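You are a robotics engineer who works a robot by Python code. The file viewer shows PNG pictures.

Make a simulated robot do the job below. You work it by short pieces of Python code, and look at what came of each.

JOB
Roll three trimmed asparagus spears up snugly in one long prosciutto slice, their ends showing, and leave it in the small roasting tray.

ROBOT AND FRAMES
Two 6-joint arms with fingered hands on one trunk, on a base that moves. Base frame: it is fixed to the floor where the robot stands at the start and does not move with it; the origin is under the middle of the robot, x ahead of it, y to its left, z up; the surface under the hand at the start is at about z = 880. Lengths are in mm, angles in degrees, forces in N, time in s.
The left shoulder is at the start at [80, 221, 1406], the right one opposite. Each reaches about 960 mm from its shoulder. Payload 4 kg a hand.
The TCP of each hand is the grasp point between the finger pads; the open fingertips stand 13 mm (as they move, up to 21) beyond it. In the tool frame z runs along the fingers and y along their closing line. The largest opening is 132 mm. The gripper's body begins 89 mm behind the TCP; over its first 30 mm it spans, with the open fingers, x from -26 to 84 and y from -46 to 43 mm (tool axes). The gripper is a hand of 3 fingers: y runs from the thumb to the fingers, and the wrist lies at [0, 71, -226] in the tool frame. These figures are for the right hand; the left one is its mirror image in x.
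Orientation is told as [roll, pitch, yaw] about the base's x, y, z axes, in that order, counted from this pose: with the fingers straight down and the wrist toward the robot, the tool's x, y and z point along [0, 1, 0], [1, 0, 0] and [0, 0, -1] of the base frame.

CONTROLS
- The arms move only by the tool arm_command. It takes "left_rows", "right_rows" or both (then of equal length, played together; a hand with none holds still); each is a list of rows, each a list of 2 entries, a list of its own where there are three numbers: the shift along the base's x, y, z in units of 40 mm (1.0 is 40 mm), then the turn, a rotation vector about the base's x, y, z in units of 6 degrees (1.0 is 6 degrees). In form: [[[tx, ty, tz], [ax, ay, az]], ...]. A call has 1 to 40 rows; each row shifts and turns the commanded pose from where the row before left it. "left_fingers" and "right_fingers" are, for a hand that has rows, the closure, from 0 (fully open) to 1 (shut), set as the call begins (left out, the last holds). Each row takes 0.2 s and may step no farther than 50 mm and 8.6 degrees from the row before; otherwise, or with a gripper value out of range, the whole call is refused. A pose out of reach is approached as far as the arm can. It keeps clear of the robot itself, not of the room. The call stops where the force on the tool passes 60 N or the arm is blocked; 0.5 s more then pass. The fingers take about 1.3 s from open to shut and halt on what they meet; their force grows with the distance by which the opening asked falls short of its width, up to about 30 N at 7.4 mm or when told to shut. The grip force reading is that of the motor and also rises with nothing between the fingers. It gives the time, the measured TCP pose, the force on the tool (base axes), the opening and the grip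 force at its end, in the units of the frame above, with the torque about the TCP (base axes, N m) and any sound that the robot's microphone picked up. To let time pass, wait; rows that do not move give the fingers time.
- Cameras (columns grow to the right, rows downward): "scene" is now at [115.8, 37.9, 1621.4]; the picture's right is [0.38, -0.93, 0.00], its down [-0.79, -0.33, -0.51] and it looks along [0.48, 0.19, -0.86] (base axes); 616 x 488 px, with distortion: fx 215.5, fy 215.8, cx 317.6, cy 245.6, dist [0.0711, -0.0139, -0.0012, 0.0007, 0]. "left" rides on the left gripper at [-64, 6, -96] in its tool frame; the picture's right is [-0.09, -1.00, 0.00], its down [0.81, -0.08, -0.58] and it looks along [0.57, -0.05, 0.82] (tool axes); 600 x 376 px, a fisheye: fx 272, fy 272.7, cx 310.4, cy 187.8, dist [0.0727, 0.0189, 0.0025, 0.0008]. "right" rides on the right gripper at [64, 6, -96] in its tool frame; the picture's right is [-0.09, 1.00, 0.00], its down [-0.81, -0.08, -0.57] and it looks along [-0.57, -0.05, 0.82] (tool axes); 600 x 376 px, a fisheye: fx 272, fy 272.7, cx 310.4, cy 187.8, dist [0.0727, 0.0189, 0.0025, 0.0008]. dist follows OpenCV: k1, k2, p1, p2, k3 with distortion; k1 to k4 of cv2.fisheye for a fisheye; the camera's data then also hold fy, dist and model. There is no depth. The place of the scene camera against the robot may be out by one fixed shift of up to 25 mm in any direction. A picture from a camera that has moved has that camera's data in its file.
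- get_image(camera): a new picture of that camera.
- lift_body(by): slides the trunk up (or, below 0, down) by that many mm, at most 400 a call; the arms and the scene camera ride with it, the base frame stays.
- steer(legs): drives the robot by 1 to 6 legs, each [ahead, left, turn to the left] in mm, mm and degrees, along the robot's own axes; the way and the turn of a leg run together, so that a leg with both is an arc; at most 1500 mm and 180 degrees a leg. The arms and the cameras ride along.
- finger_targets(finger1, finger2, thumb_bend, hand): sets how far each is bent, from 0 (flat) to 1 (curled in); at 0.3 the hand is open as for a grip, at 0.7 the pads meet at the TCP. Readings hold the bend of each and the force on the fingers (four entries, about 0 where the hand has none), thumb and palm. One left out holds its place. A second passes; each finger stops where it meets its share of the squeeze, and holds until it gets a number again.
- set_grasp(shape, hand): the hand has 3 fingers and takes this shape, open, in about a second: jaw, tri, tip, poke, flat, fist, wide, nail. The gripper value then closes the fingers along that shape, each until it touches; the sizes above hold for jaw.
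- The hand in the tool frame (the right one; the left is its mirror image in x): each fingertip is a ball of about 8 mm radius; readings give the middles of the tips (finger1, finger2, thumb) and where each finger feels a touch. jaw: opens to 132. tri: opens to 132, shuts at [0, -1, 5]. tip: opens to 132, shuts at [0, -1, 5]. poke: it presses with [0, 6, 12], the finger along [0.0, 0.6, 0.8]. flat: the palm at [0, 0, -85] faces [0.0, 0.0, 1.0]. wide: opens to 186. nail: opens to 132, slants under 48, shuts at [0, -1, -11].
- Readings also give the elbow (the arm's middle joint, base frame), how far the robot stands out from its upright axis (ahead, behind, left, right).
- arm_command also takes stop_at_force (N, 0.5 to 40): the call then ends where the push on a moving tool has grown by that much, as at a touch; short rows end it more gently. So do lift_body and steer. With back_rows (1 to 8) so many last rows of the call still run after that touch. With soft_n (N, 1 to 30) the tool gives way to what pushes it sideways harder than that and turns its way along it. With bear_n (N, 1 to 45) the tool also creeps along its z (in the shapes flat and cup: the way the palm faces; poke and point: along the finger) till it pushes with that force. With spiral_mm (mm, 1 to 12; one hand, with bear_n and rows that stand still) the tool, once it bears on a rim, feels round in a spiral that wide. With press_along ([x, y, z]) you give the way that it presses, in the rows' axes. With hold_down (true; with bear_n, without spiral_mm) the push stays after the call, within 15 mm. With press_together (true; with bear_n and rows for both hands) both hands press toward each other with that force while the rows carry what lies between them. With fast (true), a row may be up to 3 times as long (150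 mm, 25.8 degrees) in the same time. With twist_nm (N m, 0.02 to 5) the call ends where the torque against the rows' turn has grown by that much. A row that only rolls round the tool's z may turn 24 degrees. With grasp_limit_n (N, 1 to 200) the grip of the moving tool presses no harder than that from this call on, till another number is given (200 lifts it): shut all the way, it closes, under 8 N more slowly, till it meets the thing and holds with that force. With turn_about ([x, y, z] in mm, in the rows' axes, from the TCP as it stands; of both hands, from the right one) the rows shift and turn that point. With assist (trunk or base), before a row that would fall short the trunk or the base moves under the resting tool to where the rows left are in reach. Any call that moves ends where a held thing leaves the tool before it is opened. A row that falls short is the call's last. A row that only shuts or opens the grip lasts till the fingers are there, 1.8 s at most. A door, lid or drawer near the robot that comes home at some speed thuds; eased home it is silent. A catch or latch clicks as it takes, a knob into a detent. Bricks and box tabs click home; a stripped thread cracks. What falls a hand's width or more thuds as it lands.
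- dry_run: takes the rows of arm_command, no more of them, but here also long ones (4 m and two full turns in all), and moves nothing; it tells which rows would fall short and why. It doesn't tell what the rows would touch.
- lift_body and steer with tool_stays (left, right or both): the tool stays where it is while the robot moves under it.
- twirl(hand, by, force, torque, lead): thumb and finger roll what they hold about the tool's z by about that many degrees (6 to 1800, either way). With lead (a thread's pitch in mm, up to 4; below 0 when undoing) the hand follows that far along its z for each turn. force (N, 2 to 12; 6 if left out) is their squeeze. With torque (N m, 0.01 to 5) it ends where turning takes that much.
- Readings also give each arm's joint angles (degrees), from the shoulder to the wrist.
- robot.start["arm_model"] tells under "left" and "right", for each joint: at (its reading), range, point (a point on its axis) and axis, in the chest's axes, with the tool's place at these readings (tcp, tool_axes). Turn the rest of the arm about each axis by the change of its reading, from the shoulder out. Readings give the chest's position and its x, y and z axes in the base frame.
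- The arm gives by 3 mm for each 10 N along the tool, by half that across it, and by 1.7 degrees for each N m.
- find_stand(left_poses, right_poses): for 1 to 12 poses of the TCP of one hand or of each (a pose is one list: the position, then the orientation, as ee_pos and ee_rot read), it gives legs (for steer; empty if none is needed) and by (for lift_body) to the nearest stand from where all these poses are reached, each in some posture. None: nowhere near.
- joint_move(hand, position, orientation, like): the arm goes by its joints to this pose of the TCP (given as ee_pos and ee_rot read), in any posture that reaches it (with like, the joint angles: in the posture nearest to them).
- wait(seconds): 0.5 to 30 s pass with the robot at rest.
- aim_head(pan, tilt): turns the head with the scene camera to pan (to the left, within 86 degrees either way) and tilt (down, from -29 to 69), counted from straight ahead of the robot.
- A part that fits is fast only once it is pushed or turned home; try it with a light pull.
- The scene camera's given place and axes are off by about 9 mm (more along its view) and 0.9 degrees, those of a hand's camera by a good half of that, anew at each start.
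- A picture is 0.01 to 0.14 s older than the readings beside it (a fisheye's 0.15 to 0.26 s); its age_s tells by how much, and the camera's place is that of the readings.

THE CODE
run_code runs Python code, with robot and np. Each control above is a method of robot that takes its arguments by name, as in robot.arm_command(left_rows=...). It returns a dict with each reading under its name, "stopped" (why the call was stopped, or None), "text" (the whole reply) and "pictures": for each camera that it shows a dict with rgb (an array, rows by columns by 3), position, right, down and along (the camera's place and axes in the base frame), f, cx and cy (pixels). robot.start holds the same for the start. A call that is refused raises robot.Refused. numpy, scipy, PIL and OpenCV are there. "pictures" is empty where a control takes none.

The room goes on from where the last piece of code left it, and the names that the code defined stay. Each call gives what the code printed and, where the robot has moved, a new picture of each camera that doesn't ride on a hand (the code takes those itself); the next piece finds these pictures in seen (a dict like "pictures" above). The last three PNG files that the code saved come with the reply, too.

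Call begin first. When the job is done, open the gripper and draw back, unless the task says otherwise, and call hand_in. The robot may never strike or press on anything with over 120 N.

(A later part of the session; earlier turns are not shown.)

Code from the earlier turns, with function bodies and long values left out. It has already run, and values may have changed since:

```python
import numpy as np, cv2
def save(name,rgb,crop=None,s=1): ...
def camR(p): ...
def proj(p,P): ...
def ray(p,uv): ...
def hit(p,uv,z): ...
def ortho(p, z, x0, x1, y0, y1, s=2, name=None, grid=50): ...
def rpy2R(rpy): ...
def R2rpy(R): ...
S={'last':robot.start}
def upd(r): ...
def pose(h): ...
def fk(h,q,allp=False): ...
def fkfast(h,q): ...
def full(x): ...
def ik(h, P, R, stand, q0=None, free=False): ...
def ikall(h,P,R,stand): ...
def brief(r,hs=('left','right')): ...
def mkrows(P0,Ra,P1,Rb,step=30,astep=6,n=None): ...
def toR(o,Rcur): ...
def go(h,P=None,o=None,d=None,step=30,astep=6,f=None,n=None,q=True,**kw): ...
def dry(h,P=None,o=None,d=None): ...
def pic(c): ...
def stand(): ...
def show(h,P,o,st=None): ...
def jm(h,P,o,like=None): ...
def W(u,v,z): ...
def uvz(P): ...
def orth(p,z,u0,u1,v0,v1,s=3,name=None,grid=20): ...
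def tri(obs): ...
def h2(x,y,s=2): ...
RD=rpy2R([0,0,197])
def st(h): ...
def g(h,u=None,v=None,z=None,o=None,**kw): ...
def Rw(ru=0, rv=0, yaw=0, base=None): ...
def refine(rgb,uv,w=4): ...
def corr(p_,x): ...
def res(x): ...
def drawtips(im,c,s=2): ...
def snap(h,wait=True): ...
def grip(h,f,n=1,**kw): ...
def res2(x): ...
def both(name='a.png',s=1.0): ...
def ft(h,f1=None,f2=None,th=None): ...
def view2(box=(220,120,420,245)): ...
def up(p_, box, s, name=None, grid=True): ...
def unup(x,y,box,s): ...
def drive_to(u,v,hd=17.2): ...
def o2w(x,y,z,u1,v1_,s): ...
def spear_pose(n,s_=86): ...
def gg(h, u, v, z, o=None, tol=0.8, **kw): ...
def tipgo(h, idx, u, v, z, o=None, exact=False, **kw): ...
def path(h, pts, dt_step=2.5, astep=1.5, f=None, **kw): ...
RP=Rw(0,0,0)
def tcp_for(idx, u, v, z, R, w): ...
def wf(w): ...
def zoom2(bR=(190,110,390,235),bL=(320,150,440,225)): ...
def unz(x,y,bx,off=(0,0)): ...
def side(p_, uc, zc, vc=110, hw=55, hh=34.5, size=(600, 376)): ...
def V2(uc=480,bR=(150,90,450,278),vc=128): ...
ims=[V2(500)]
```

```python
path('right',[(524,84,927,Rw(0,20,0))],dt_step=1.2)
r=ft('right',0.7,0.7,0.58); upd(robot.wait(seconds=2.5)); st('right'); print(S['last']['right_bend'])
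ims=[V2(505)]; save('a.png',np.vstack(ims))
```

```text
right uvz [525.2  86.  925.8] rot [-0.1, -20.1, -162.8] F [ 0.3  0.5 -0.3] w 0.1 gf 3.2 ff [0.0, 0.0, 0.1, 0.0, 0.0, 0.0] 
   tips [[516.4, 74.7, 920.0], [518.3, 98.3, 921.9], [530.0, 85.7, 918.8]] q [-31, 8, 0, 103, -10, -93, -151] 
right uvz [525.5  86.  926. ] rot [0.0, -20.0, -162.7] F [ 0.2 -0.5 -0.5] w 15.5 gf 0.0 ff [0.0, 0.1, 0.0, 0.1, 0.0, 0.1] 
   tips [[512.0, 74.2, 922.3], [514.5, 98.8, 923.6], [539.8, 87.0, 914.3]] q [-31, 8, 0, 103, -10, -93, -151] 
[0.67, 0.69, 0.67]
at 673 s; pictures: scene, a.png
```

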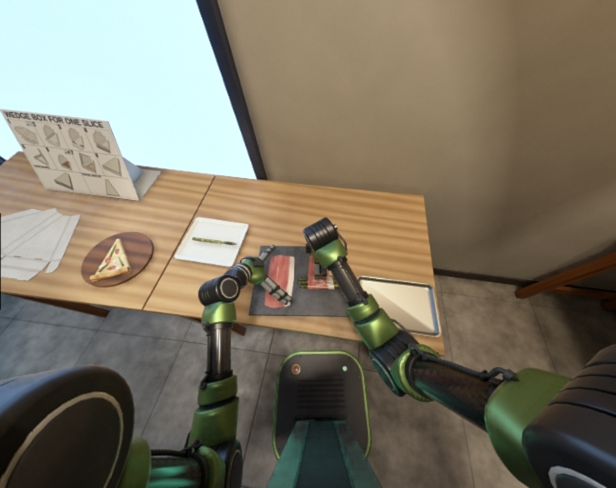

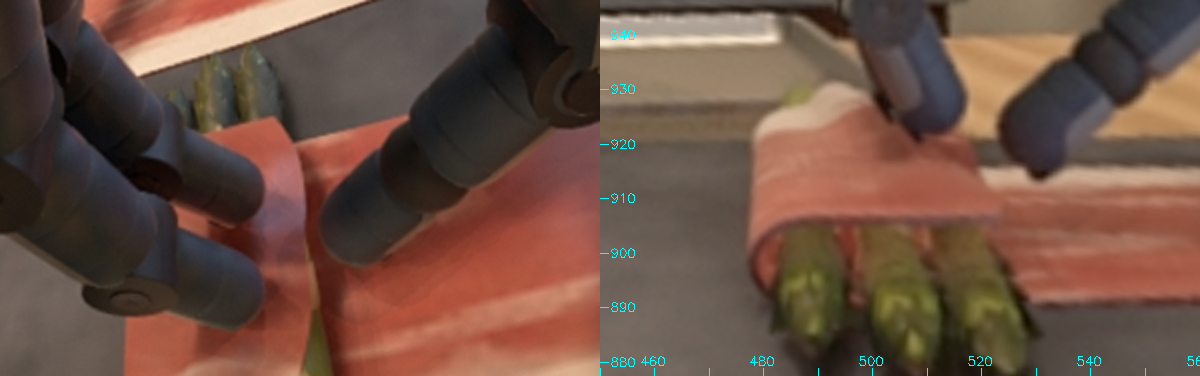

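```python
R1=Rw(0,5,0); tipgo('right','f',511,85,927,R1,step=1.5,astep=2)
ims=[V2(505)]
R1=Rw(0,0,0); tipgo('right','f',508,85,935,R1,step=1.5,astep=2); upd(robot.wait(seconds=1.5))
ims.append(V2(505)); save('a.png',np.vstack(ims))
```

```text
right uvz [521.7  84.5 934.3] rot [0.1, -4.8, -163.3] F [1.1 0.1 0.3] w 26.6 gf 0.1 ff [0.0, 0.0, 0.0, 0.0, 0.0, 0.0] 
   tips [[509.5, 72.8, 927.2], [511.8, 97.3, 929.1], [550.3, 83.9, 927.8]] q [-36, 0, 0, 113, -20, -83, -146] 
right uvz [517.6  85.2 941.7] rot [-0.1, -0.2, -163.1] F [ 1.  -0.3  0.7] w 27.8 gf 0.0 ff [0.1, 0.1, 0.1, 0.1, 0.1, 0.1] 
   tips [[506.1, 73.5, 933.6], [508.1, 98.0, 935.8], [547.9, 85.2, 938.2]] q [-38, -3, 0, 116, -24, -81, -144]
at 679 s; pictures: scene, a.png
```

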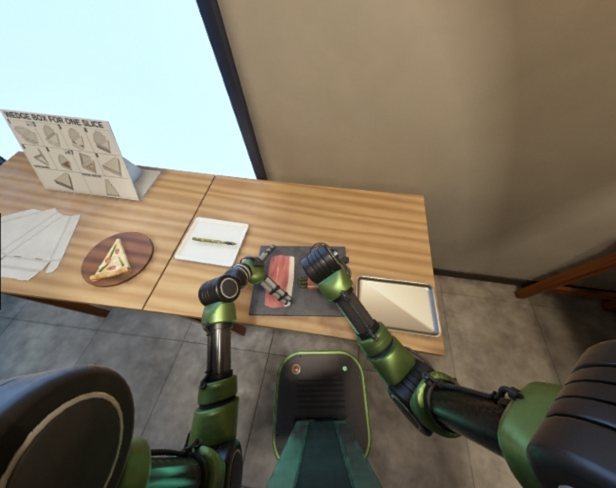

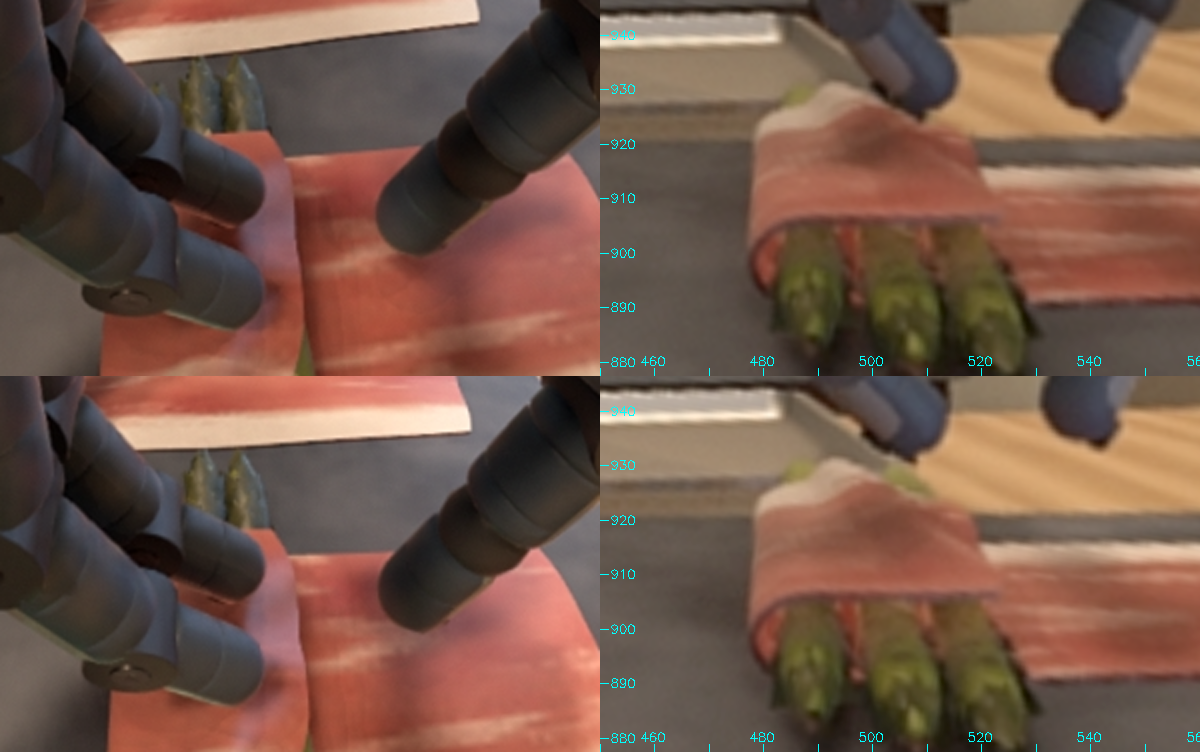

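```python
g('right',z=960,step=5,quiet=True)
g('right',515,85,975,Rw(-8,0,-2),f=0.0,step=8,astep=3,grasp_limit_n=200,quiet=True)
a=snap('right'); orth(a,903,450,640,-20,200,4.5,'b.png'); print(uvz(a['position']))
g('right',515,45,950,Rw(22,0,-6),step=8,astep=4,quiet=True)
a=snap('right'); print(uvz(a['position'])); save('a.png',np.hstack([side(a,505,908,38,40,25),side(snap('left'),505,908,128,40,25)]))
```

```text
[ 510.15898388   40.13541092 1071.14129537]
[ 501.10851083  -43.03743839 1012.01426904]
at 685 s; pictures: scene, b.png, a.png
```

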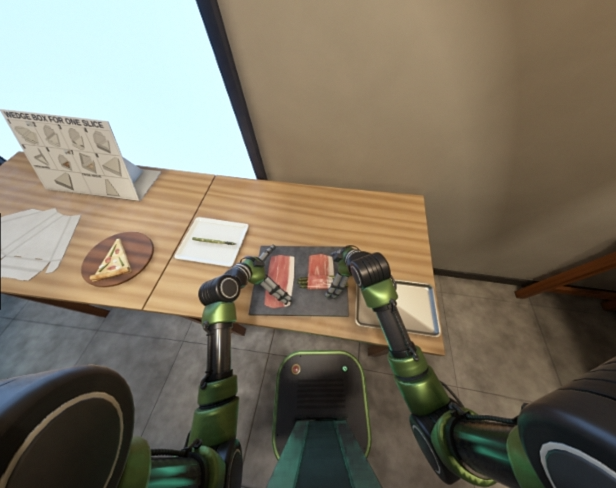

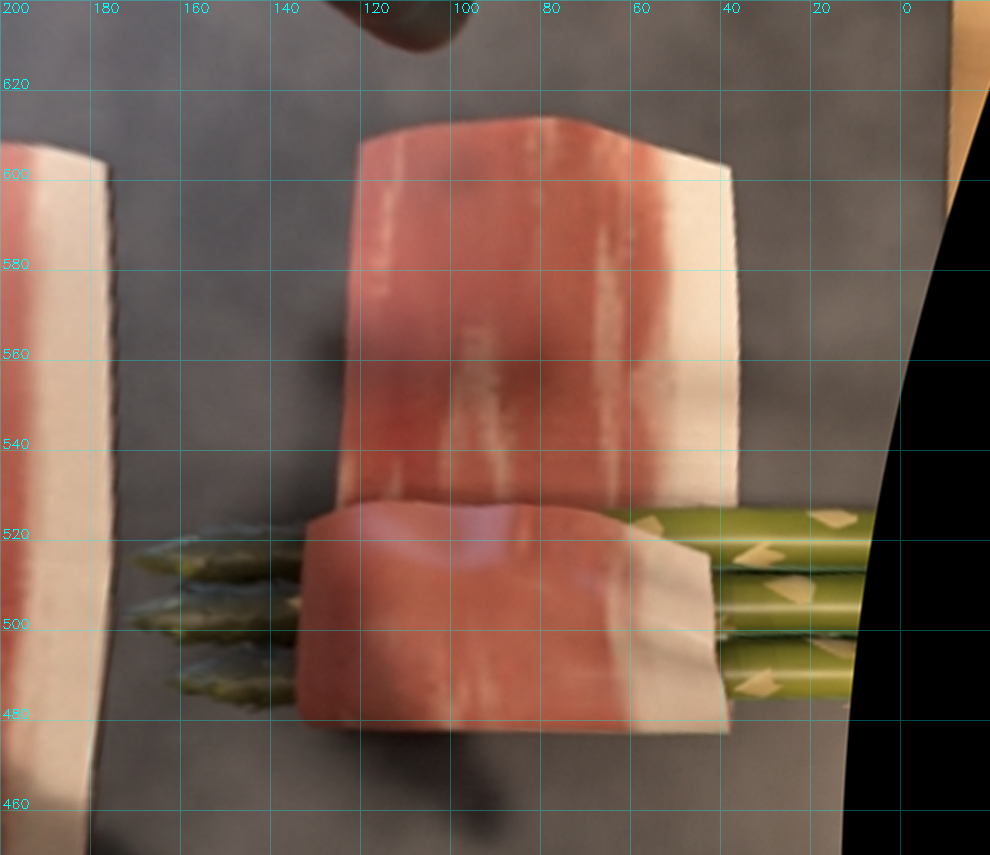

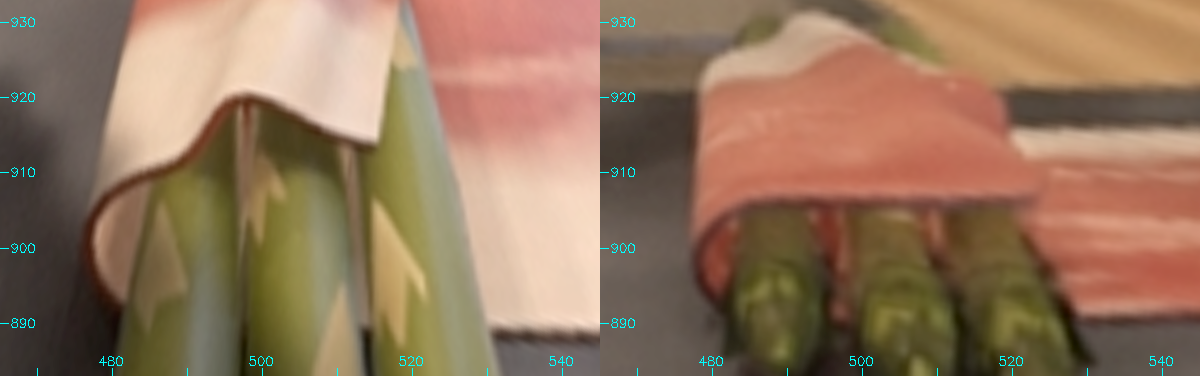

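```python
RS=Rw(0,0,-1)
gg('right',504,11,940,RS,f=0.55,step=8,astep=4,grasp_limit_n=2)
gg('right',504,11,912.5,RS,step=2.5); st('right')
bR2=(150,60,450,248)
ims=[V2(500,bR2)]
g('right',501,11,912.5,RS,n=4,f=0.63,quiet=True)
g('right',499,11,912.5,RS,n=4,f=0.70,quiet=True)
grip('right',0.76,n=4); st('right')
ims.append(V2(500,bR2)); save('a.png',np.vstack(ims))
```

```text
right uvz [503.5  11.3 912. ] rot [0.4, 0.0, -164.4] F [-0.3  0.8 -0.2] w 59.7 gf 0.0 ff [0.0, 0.1, 0.0, 0.1, 0.1, 0.1] 
   tips [[465.3, -0.3, 906.1], [466.2, 24.5, 906.6], [541.9, 10.6, 907.1]] q [-30, -12, 0, 120, -21, -73, -149] 
right uvz [499.1  11.  912.6] rot [-0.1, 0.0, -163.9] F [0.3 0.5 1. ] w 36.3 gf 1.9 ff [0.6, 0.6, 0.1, 0.0, 1.2, 0.0] 
   tips [[473.1, -0.8, 907.5], [473.4, 23.7, 907.0], [525.7, 10.1, 908.5]] q [-29, -13, 0, 120, -20, -73, -150]
at 701 s; pictures: scene, a.png
```

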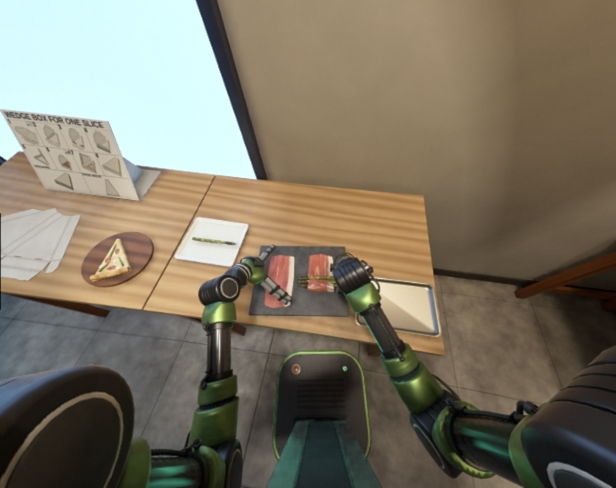

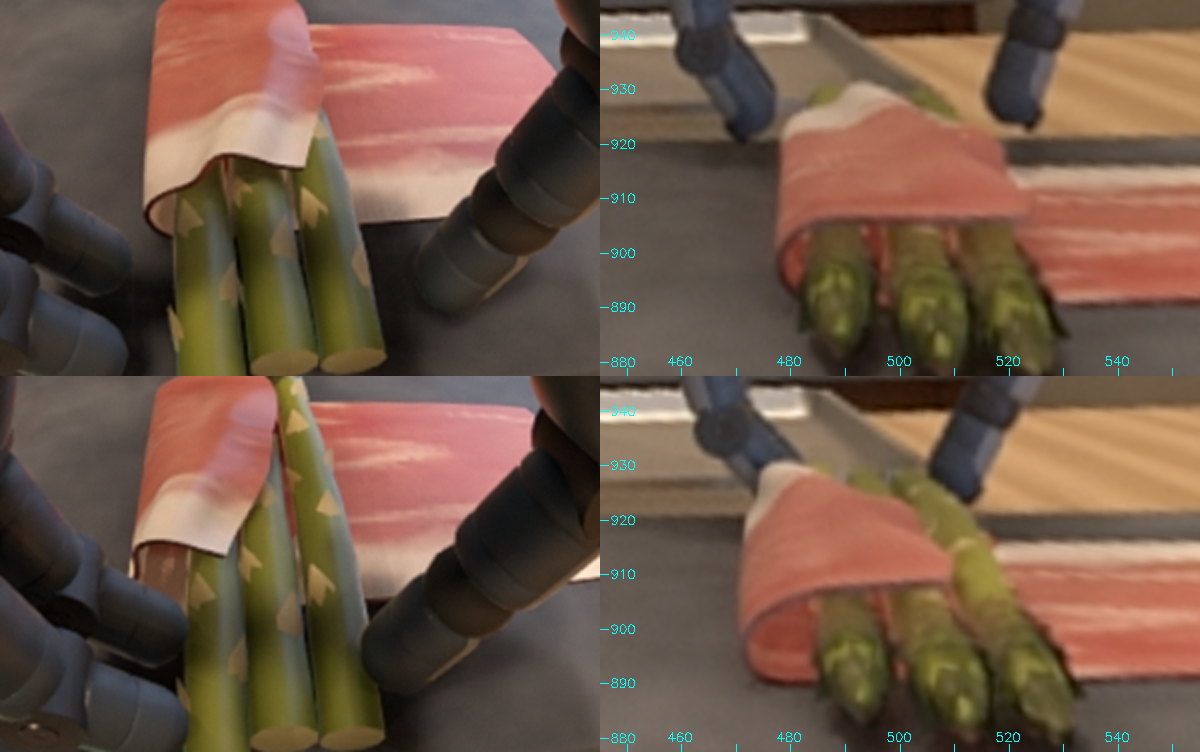

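```python
g('left',515,200,985,Rw(-30,0,12),f=0.43,step=10,astep=4)
for ru,v in ((-15,100),(-20,100),(-25,100)):
    print(ru,v); dry('left',W(503,v,914),Rw(ru,0,0))
```

```text
left uvz [515.3 200.7 983.3] rot [30.0, -0.1, -151.0] F [-0.3 -0.2 -0.1] w 72.4 gf 0.1 ff [0.0, 0.0, 0.0, 0.1, 0.0, 0.0] 
   tips [[470.1, 199.8, 973.6], [474.9, 179.0, 985.0], [559.7, 207.7, 979.6]] q [-3, -18, 0, 132, 13, -67, -154] 
-15 100
every row is in reach
left fingertips at the last pose, as now bent (base frame): [[407.0, 240.0, 907.0], [414.0, 217.0, 913.0], [495.0, 255.0, 911.0]]
-20 100
every row is in reach
left fingertips at the last pose, as now bent (base frame): [[407.0, 239.0, 906.0], [414.0, 217.0, 914.0], [495.0, 254.0, 911.0]]
-25 100
every row is in reach
left fingertips at the last pose, as now bent (base frame): [[407.0, 238.0, 905.0], [414.0, 217.0, 915.0], [495.0, 254.0, 911.0]]
at 702 s; pictures: scene
```

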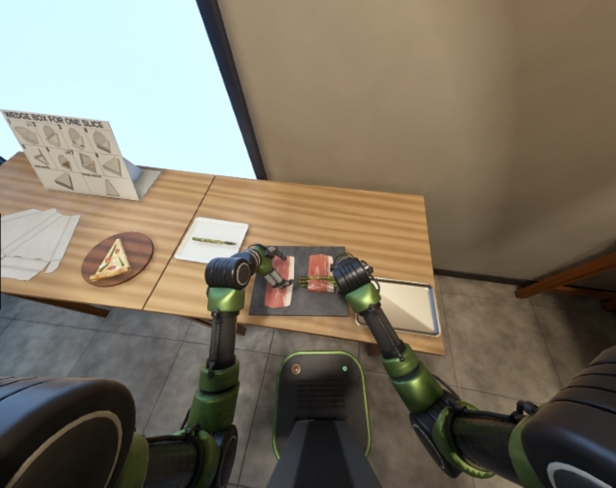

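```python
RL=Rw(-15,0,0)
g('left',502,130,970,RL,step=8,astep=3,quiet=True)
gg('left',500,100,945,RL,step=5)
def V3(bR=(150,40,450,228),bL=(150,90,450,278)):
    a=snap('right'); b=snap('left',False); S['R'],S['L']=a,b
    f=lambda p_,bx: cv2.resize(p_['rgb'][::-1,::-1][bx[1]:bx[3],bx[0]:bx[2]],(600,376),interpolation=cv2.INTER_CUBIC)
    return np.hstack([f(a,bR),f(b,bL)[:,::-1]])
ims=[V3()]
gg('left',500,100,914,RL,step=3); st('left'); st('right')
ims.append(V3()); save('a.png',np.vstack(ims))
```

```text
left uvz [502.1 101.1 914.1] rot [15.1, 0.0, -163.3] F [-0.3 -0.4  0.1] w 73.9 gf 0.1 ff [0.0, 0.0, 0.0, 0.0, 0.0, 0.0] 
   tips [[457.0, 111.6, 906.0], [456.9, 88.5, 912.7], [549.5, 100.1, 910.0]] q [-30, -12, 0, 119, -9, -66, -144] 
right uvz [499.4  10.9 912.5] rot [-0.1, 0.0, -163.9] F [ 0.6 -0.6  0.9] w 36.2 gf 1.8 ff [0.5, 0.6, 0.0, 0.1, 1.2, 0.0] 
   tips [[473.3, -1.0, 907.4], [475.2, 23.2, 907.4], [526.0, 10.0, 908.4]] q [-29, -13, 0, 120, -20, -73, -150]
at 713 s; pictures: scene, a.png
```

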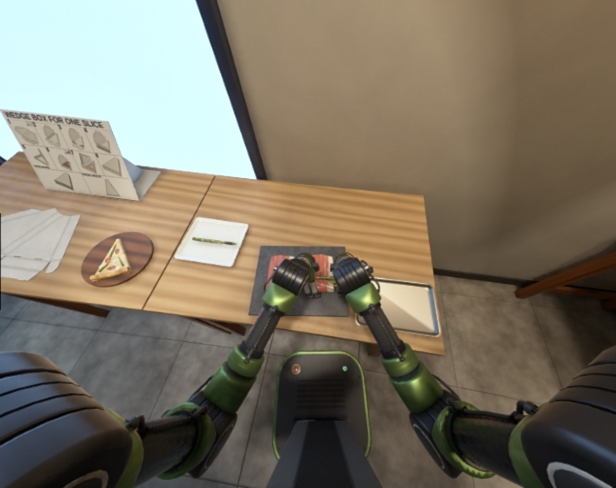

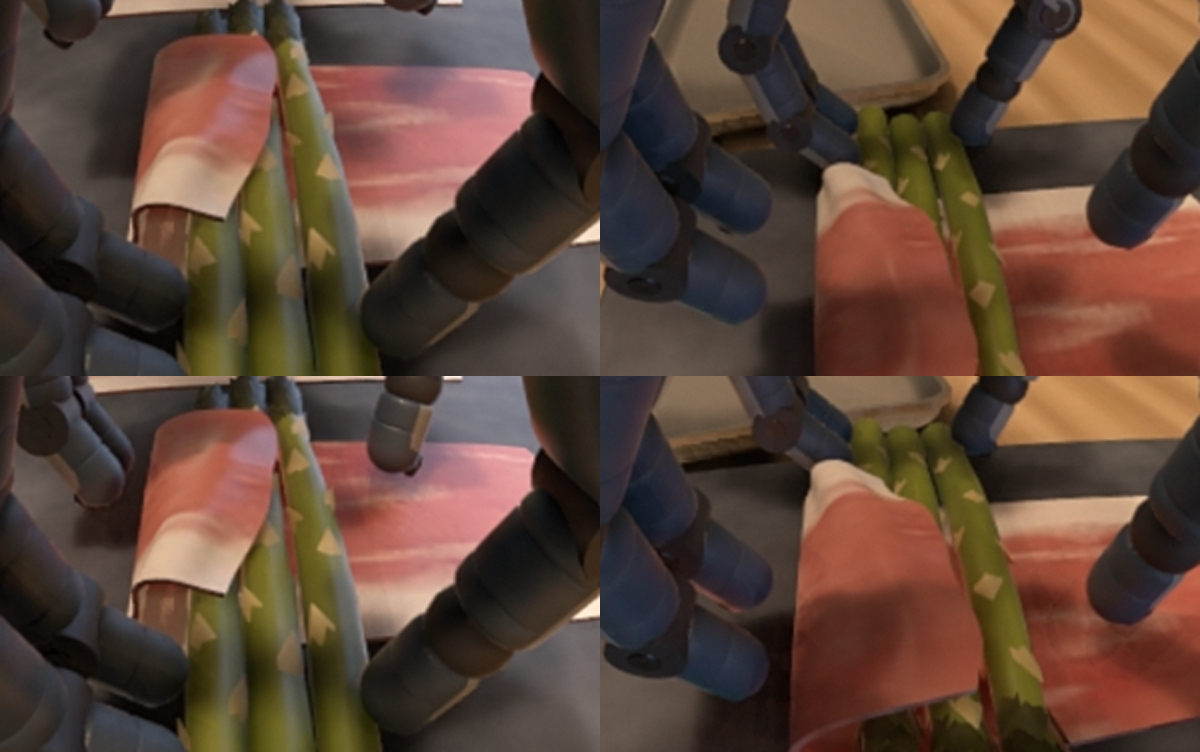

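```python
g('left',509,100,913.5,RL,step=1); ims=[V3()]
g('left',513,100,913.5,RL,step=1); ims.append(V3()); save('a.png',np.vstack(ims))
```

```text
left uvz [507.7 100.  912.7] rot [15.2, -0.2, -162.9] F [-0.7  0.1 -0.3] w 73.9 gf 0.0 ff [0.0, 0.0, 0.0, 0.0, 0.0, 0.1] 
   tips [[462.5, 110.2, 904.7], [462.6, 87.1, 911.5], [555.1, 99.3, 908.4]] q [-30, -11, 0, 118, -9, -66, -144] 
left uvz [514.1  98.9 914.6] rot [15.2, -0.2, -162.9] F [-0.8  0.   0.2] w 74.0 gf 0.1 ff [0.0, 0.0, 0.0, 0.0, 0.0, 0.0] 
   tips [[468.8, 109.1, 906.6], [469.0, 86.0, 913.4], [561.5, 98.2, 910.3]] q [-29, -10, 0, 117, -9, -66, -145]
at 717 s; pictures: scene, a.png
```

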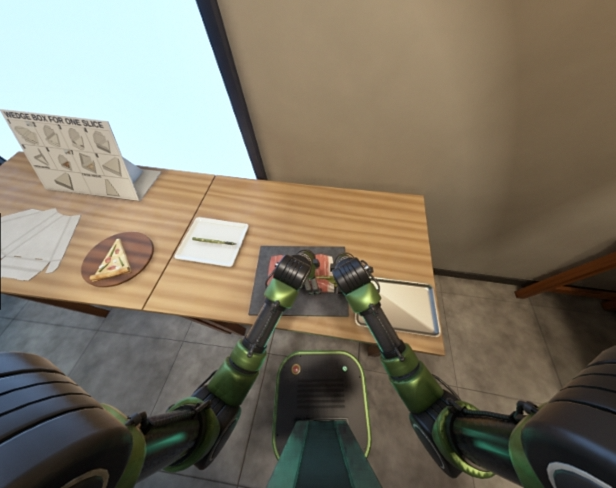

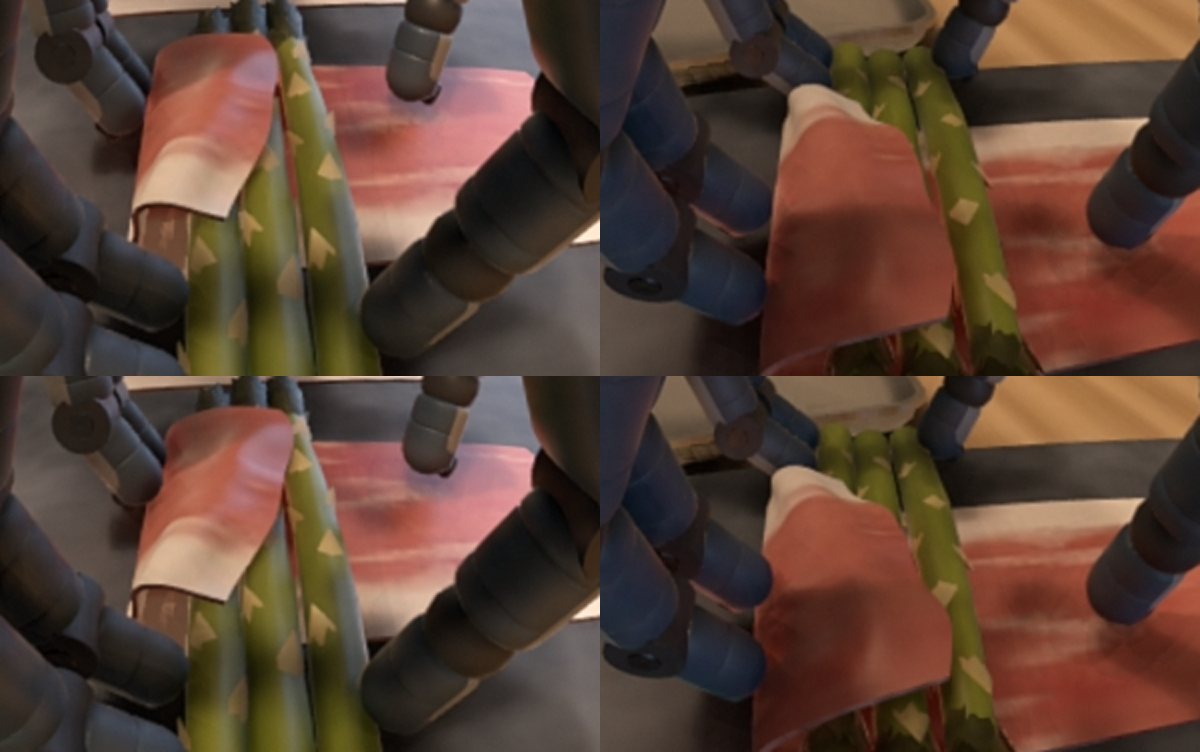

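```python
st('right'); st('left')
import inspect
V3()
```

```text
right uvz [499.4  10.9 912.5] rot [-0.1, 0.0, -164.0] F [-0.3 -0.6  1. ] w 36.2 gf 1.9 ff [0.5, 0.6, 0.0, 0.1, 1.2, 0.0] 
   tips [[473.3, -1.0, 907.4], [475.2, 23.2, 907.4], [526.0, 9.9, 908.4]] q [-29, -13, 0, 120, -20, -73, -150] 
left uvz [514.3  98.9 914.6] rot [15.2, -0.2, -162.8] F [-0.4  0.2 -0.9] w 74.0 gf 0.1 ff [0.0, 0.1, 0.1, 0.0, 0.0, 0.0] 
   tips [[469.0, 108.9, 906.6], [469.2, 85.9, 913.4], [561.7, 98.2, 910.3]] q [-29, -10, 0, 117, -9, -66, -145] 
at 718 s; pictures: scene
```

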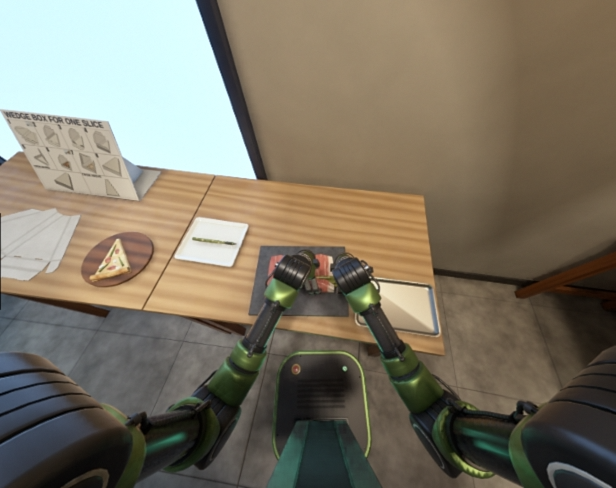

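```python
im=V3()
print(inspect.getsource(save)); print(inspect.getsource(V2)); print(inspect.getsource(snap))
save('a',im)
save('b',np.hstack([S['R']['rgb'][::-1,::-1],S['L']['rgb'][::-1,::-1]]))
```

```text
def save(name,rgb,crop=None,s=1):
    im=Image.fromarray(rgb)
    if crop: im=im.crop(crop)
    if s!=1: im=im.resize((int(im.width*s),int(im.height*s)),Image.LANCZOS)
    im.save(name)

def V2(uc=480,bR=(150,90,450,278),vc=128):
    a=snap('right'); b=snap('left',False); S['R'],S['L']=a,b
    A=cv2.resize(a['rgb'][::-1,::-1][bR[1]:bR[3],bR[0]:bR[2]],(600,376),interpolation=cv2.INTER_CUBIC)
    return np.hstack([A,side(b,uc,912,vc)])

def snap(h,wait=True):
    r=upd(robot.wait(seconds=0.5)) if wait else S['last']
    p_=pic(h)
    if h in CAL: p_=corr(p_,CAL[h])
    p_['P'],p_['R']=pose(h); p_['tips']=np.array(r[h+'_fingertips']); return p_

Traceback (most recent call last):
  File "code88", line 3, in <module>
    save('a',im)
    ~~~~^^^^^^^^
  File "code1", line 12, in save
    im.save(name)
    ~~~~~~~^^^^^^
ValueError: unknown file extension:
at 719 s; pictures: scene
```

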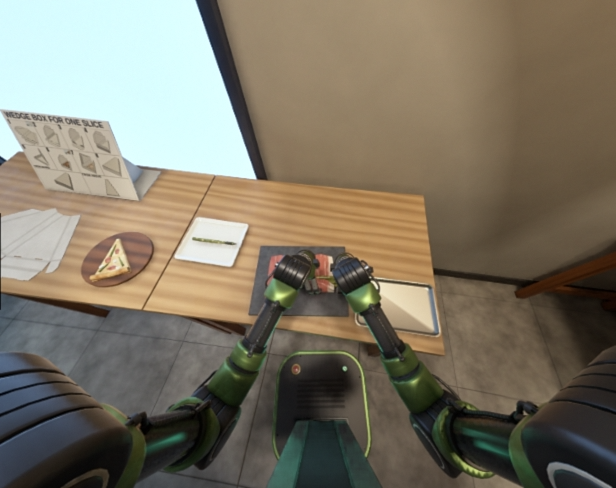

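```python
save('a.png',im)
save('b.png',np.hstack([S['R']['rgb'][::-1,::-1],S['L']['rgb'][::-1,::-1]]))
```

```text
at 719 s; pictures: a.png, b.png
```

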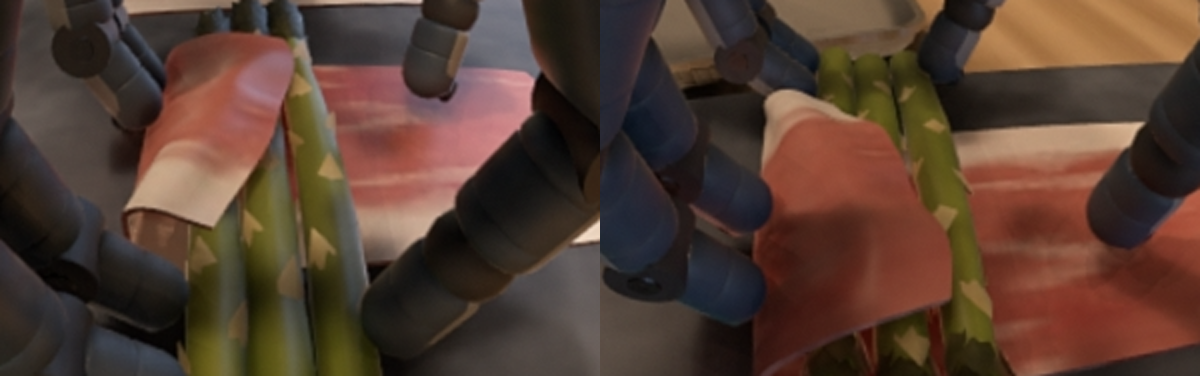

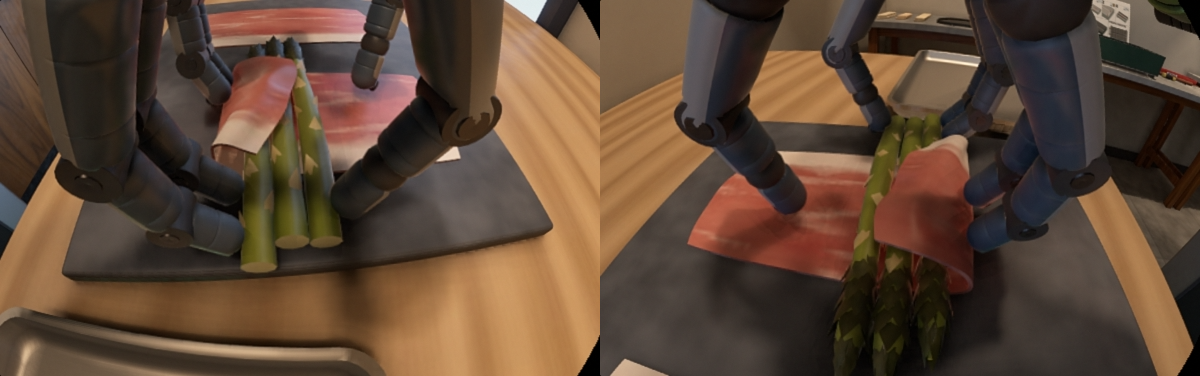

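```python
R0=Rw(0,0,-1)
r=g('right',498.4,11,910.5,R0,step=0.6,f=0.86,grasp_limit_n=2)
im1=V3()
r=g('right',497.4,11,908.8,R0,step=0.6,f=0.86,grasp_limit_n=2)
im2=V3(); st('right'); st('left')
save('a.png',np.vstack([im1,im2]))
```

```text
right uvz [499.5  10.4 913.4] rot [0.2, 0.2, -145.0] F [1.6 1.1 2.8] w 36.0 gf 1.8 ff [2.2, 0.0, 0.0, 0.0, 2.3, 0.1] 
   tips [[514.1, 35.1, 908.3], [525.8, 14.0, 909.0], [477.2, -4.0, 909.2]] q [-25, -14, 0, 122, -5, -68, -172] 
   !! short by 3.1
clock: 719.9
left_ee_pos: [462.5, 244.9, 914.9]
left_ee_rot: [15.2, -0.3, -162.8]
left_ft_force: [-0.9, 0.5, 1.0]
left_torque: [0.01, 0.06, 0.01]
left_width: 75.7
left_finger_force: 0.1
left_shape: jaw
left_bend: [0.46, 0.48, 0.47]
left_finger forces: [0.0, 0.1, 0.1, 0.1, 0.1, 0.0]
left_fingertips: [[-11.9, 46.8, 6.4], [12.0, 45.1, 4.7], [-0.3, -47.4, 4.2]]
left_joint angles: [-29.3, -10.2, 0.0, 1
right uvz [499.1  10.8 912.9] rot [0.2, 0.2, -145.1] F [ 0.8 -1.   3.3] w 35.9 gf 1.9 ff [3.0, 0.0, 0.0, 0.0, 3.2, 0.1] 
   tips [[515.2, 35.4, 908.0], [525.4, 14.3, 908.5], [476.7, -3.7, 908.7]] q [-25, -14, 0, 122, -6, -68, -172] 
   !! short by 4.4
clock: 721.7
left_ee_pos: [460.8, 245.3, 914.4]
left_ee_rot: [15.2, -0.3, -162.8]
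left_ft_force: [-1.1, -0.4, 2.0]
left_torque: [-0.04, 0.08, -0.01]
left_width: 74.3
left_finger_force: 0.0
left_shape: jaw
left_bend: [0.47, 0.48, 0.47]
left_finger forces: [0.0, 0.0, 0.0, 0.0, 0.0, 0.1]
left_fingertips: [[-12.2, 45.1, 4.6], [12.0, 45.1, 4.7], [-0.3, -47.4, 4.2]]
left_joint angles: [-29.3, -10.1, 0.0
right uvz [497.4  10.8 913.8] rot [0.2, 0.2, -145.1] F [0.  0.1 2.6] w 35.9 gf 2.0 ff [2.5, 0.0, 0.0, 0.1, 2.6, 0.0] 
   tips [[513.5, 35.5, 908.9], [523.7, 14.4, 909.4], [475.1, -3.6, 909.6]] q [-26, -14, 0, 122, -6, -68, -172] 
left uvz [512.4  99.9 914.3] rot [15.2, -0.3, -162.8] F [-1.3 -0.1  1.3] w 74.3 gf 0.1 ff [0.0, 0.0, 0.0, 0.0, 0.1, 0.1] 
   tips [[559.1, 99.5, 909.4], [552.3, 121.9, 903.3], [466.9, 85.7, 914.0]] q [-29, -10, 0, 117, -9, -66, -145]
at 723 s; pictures: scene, a.png
```

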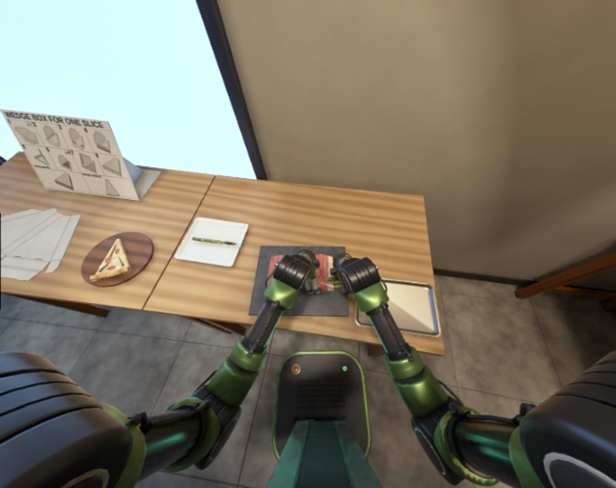

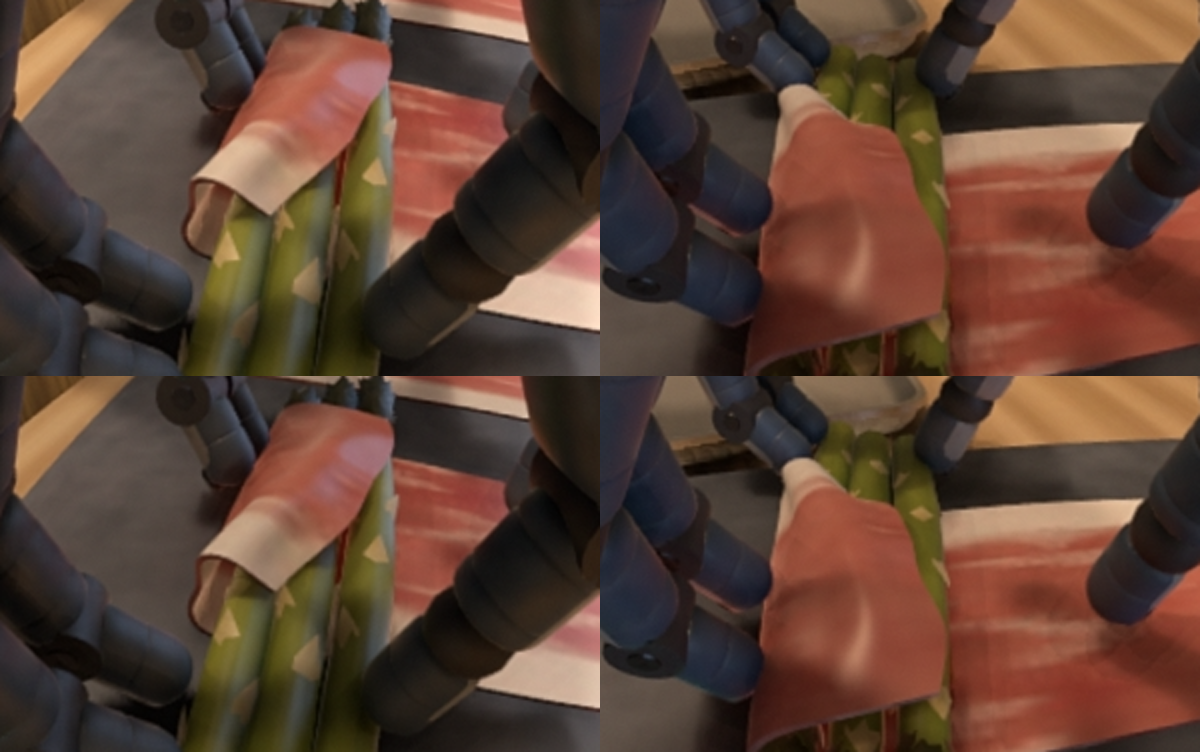

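```python
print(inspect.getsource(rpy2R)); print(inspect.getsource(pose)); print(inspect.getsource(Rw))
R0=np.array([[0,1,0],[1,0,0],[0,0,-1]],float).T
print(np.round(RD-rpy2R([0,0,197]),4))
st('right'); st('left')
im=V3()
save('b.png',np.hstack([S['R']['rgb'][::-1,::-1],S['L']['rgb'][::-1,::-1]]))
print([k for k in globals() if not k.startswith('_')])
```

```text
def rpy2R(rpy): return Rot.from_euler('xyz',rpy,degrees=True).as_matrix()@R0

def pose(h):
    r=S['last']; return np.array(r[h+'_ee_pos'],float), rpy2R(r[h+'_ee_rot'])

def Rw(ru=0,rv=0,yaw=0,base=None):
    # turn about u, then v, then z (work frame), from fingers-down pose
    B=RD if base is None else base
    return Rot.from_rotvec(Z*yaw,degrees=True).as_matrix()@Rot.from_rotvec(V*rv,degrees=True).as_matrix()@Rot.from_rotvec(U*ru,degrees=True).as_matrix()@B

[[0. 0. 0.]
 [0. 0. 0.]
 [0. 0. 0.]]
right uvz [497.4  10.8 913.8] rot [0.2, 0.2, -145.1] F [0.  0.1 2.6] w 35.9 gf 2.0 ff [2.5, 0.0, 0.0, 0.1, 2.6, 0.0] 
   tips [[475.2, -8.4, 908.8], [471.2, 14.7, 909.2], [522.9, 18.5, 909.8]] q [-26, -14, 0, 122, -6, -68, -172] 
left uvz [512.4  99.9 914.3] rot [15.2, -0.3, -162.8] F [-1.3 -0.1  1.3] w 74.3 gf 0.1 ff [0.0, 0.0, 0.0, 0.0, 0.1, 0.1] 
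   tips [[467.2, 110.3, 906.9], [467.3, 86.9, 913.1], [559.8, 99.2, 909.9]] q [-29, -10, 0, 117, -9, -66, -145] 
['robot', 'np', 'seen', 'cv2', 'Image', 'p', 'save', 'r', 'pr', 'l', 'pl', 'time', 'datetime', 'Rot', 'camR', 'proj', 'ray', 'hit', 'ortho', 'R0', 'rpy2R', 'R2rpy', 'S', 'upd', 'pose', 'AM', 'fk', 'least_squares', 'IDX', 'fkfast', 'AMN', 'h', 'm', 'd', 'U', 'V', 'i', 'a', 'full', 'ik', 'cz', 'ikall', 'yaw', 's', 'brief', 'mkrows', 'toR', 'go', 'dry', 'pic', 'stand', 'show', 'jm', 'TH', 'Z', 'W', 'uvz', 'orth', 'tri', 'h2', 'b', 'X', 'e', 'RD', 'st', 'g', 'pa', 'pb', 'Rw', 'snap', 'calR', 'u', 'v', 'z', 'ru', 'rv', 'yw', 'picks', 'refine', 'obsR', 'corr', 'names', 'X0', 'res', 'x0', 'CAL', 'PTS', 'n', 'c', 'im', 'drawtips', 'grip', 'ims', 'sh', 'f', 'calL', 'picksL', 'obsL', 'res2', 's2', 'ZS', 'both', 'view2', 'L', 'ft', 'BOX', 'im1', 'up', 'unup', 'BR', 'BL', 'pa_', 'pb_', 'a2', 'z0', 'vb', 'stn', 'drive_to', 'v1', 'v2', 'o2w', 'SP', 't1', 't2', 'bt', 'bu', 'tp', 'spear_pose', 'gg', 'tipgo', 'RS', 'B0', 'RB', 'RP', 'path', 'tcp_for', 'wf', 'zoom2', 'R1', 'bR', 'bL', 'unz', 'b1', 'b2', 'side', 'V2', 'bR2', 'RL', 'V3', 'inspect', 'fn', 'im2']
at 727 s; pictures: scene, b.png
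```

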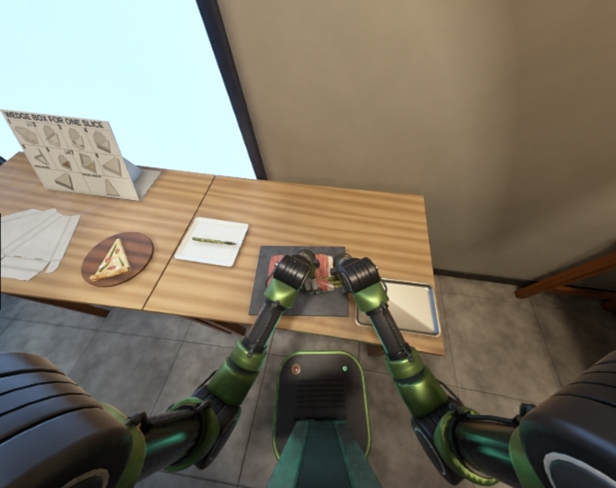

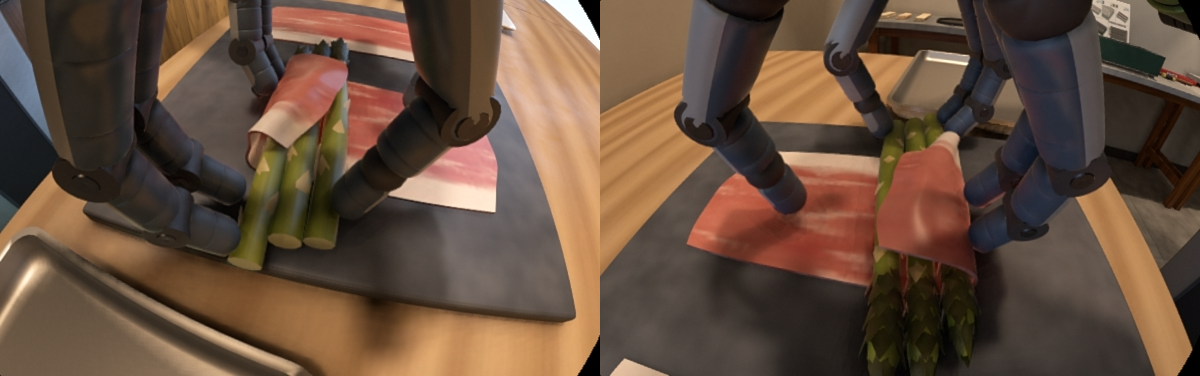

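```python
a=orth(S['R'],900,450,560,-30,190,4); b=orth(S['L'],900,450,560,-30,190,4)
print(type(a))
save('a.png',np.vstack([np.array(a),np.array(b)]))
```

```text
<class 'numpy.ndarray'>
at 727 s; pictures: a.png
```

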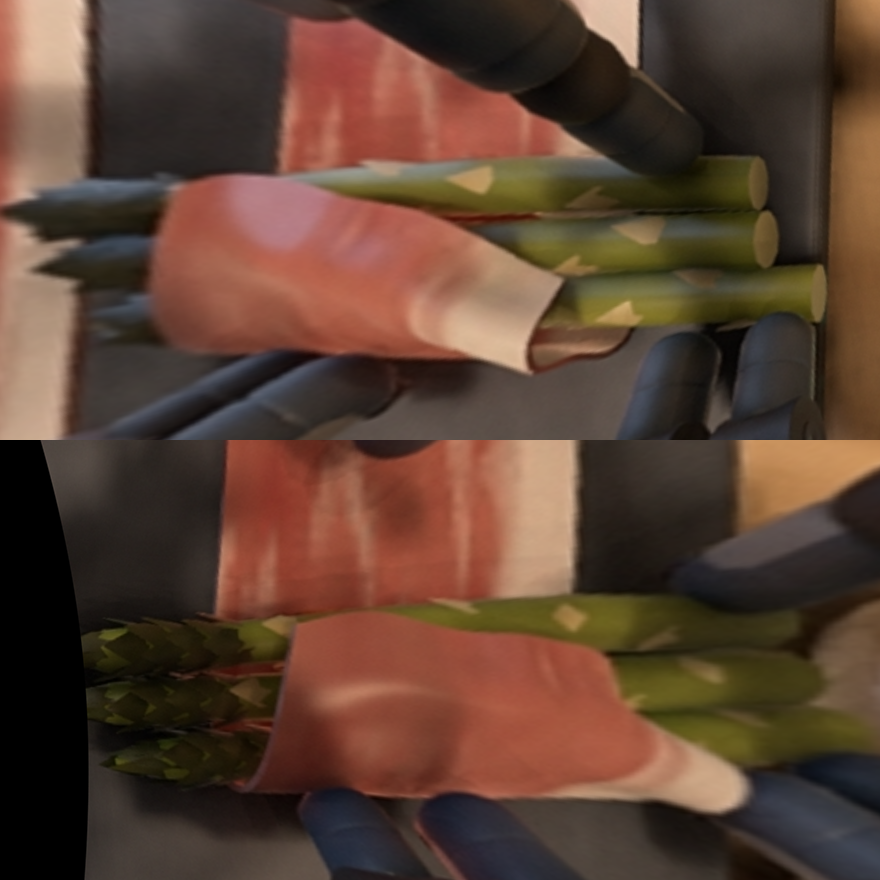

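```python
r=grip('right',0.64,n=3)
RR=Rw(0,0,1)
r=g('right',499.8,11,914.5,RR,step=1,astep=3)
r=gg('right',499.8,11,912.5,RR,step=1)
r=grip('right',0.76,n=5,grasp_limit_n=2)
st('right'); st('left')
im1=V3(); save('a.png',im1)
```

```text
right uvz [500.7  13.7 914.9] rot [0.0, 0.0, -161.6] F [ 0.2  0.2 -0.7] w 47.6 gf 0.1 ff [0.0, 0.0, 0.0, 0.0, 0.1, 0.0] 
   tips [[468.8, 0.9, 909.6], [469.2, 25.3, 910.0], [533.6, 14.9, 910.8]] q [-29, -12, 0, 120, -19, -72, -152] 
right uvz [501.2  11.7 913.5] rot [0.0, -0.1, -162.3] F [-0.3 -0.9  1.5] w 34.7 gf 1.8 ff [0.4, 1.2, 0.0, 0.1, 1.3, 0.1] 
   tips [[476.4, -0.3, 908.1], [476.2, 23.3, 908.1], [528.2, 11.2, 909.7]] q [-29, -12, 0, 120, -19, -72, -151] 
left uvz [513.1  99.2 913.9] rot [15.2, -0.2, -162.9] F [-0.7 -0.5  0.5] w 74.1 gf 0.1 ff [0.1, 0.0, 0.0, 0.1, 0.0, 0.1] 
   tips [[467.2, 109.4, 906.7], [468.0, 86.3, 912.7], [560.5, 98.5, 909.6]] q [-29, -10, 0, 117, -9, -66, -145]
at 740 s; pictures: scene, a.png
```

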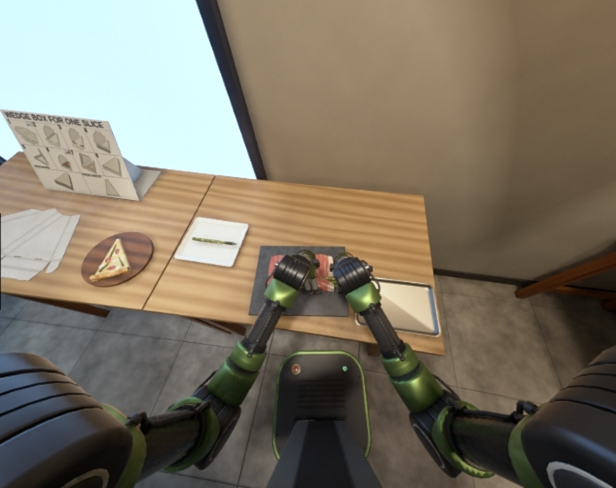

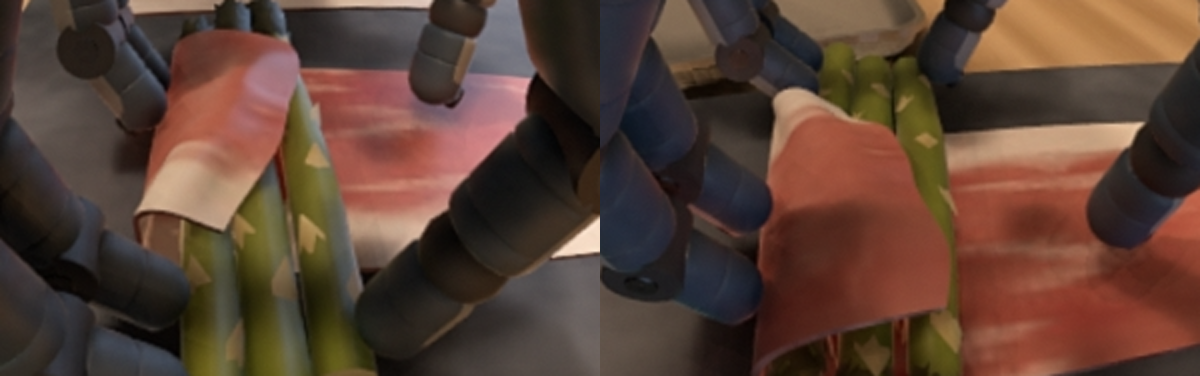

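```python
r=g('right',499.5,11.5,910.5,RR,step=0.6,f=0.86,grasp_limit_n=2)
im1=V3()
r=g('right',498,11.5,908.6,RR,step=0.6,f=0.86,grasp_limit_n=2)
im2=V3(); st('right'); st('left')
save('a.png',np.vstack([im1,im2]))
```

```text
right uvz [498.9  10.6 912.2] rot [-0.1, 0.0, -162.3] F [0.5 0.3 4.9] w 34.4 gf 2.0 ff [1.1, 2.5, 0.1, 0.0, 2.9, 0.0] 
   tips [[474.1, -1.4, 906.8], [473.9, 22.2, 906.8], [525.9, 10.1, 908.4]] q [-29, -13, 0, 120, -19, -72, -151] 
right uvz [498.3  12.7 906.6] rot [0.0, 0.0, -161.8] F [-0.5 -0.4  0. ] w 31.9 gf 2.2 ff [0.2, 0.2, 0.0, 0.1, 0.4, 0.0] 
   tips [[475.4, 0.4, 901.8], [474.2, 24.0, 902.1], [522.4, 13.0, 902.2]] q [-30, -13, 0, 120, -19, -71, -151] 
right uvz [498.4  12.6 906.8] rot [-0.1, 0.0, -161.8] F [-0.   0.2  0.6] w 30.6 gf 2.1 ff [0.2, 0.4, 0.1, 0.0, 0.6, 0.0] 
   tips [[475.5, 0.4, 902.0], [475.0, 24.7, 901.7], [522.5, 13.0, 902.4]] q [-30, -13, 0, 120, -19, -71, -151] 
left uvz [513.2  99.2 913.9] rot [15.2, -0.2, -162.9] F [-1.2 -0.2  0.4] w 74.8 gf 0.1 ff [0.0, 0.0, 0.0, 0.0, 0.0, 0.0] 
   tips [[467.9, 109.4, 906.3], [468.1, 86.3, 912.7], [560.6, 98.5, 909.6]] q [-29, -10, 0, 117, -9, -66, -145]
at 746 s; pictures: scene, a.png
```

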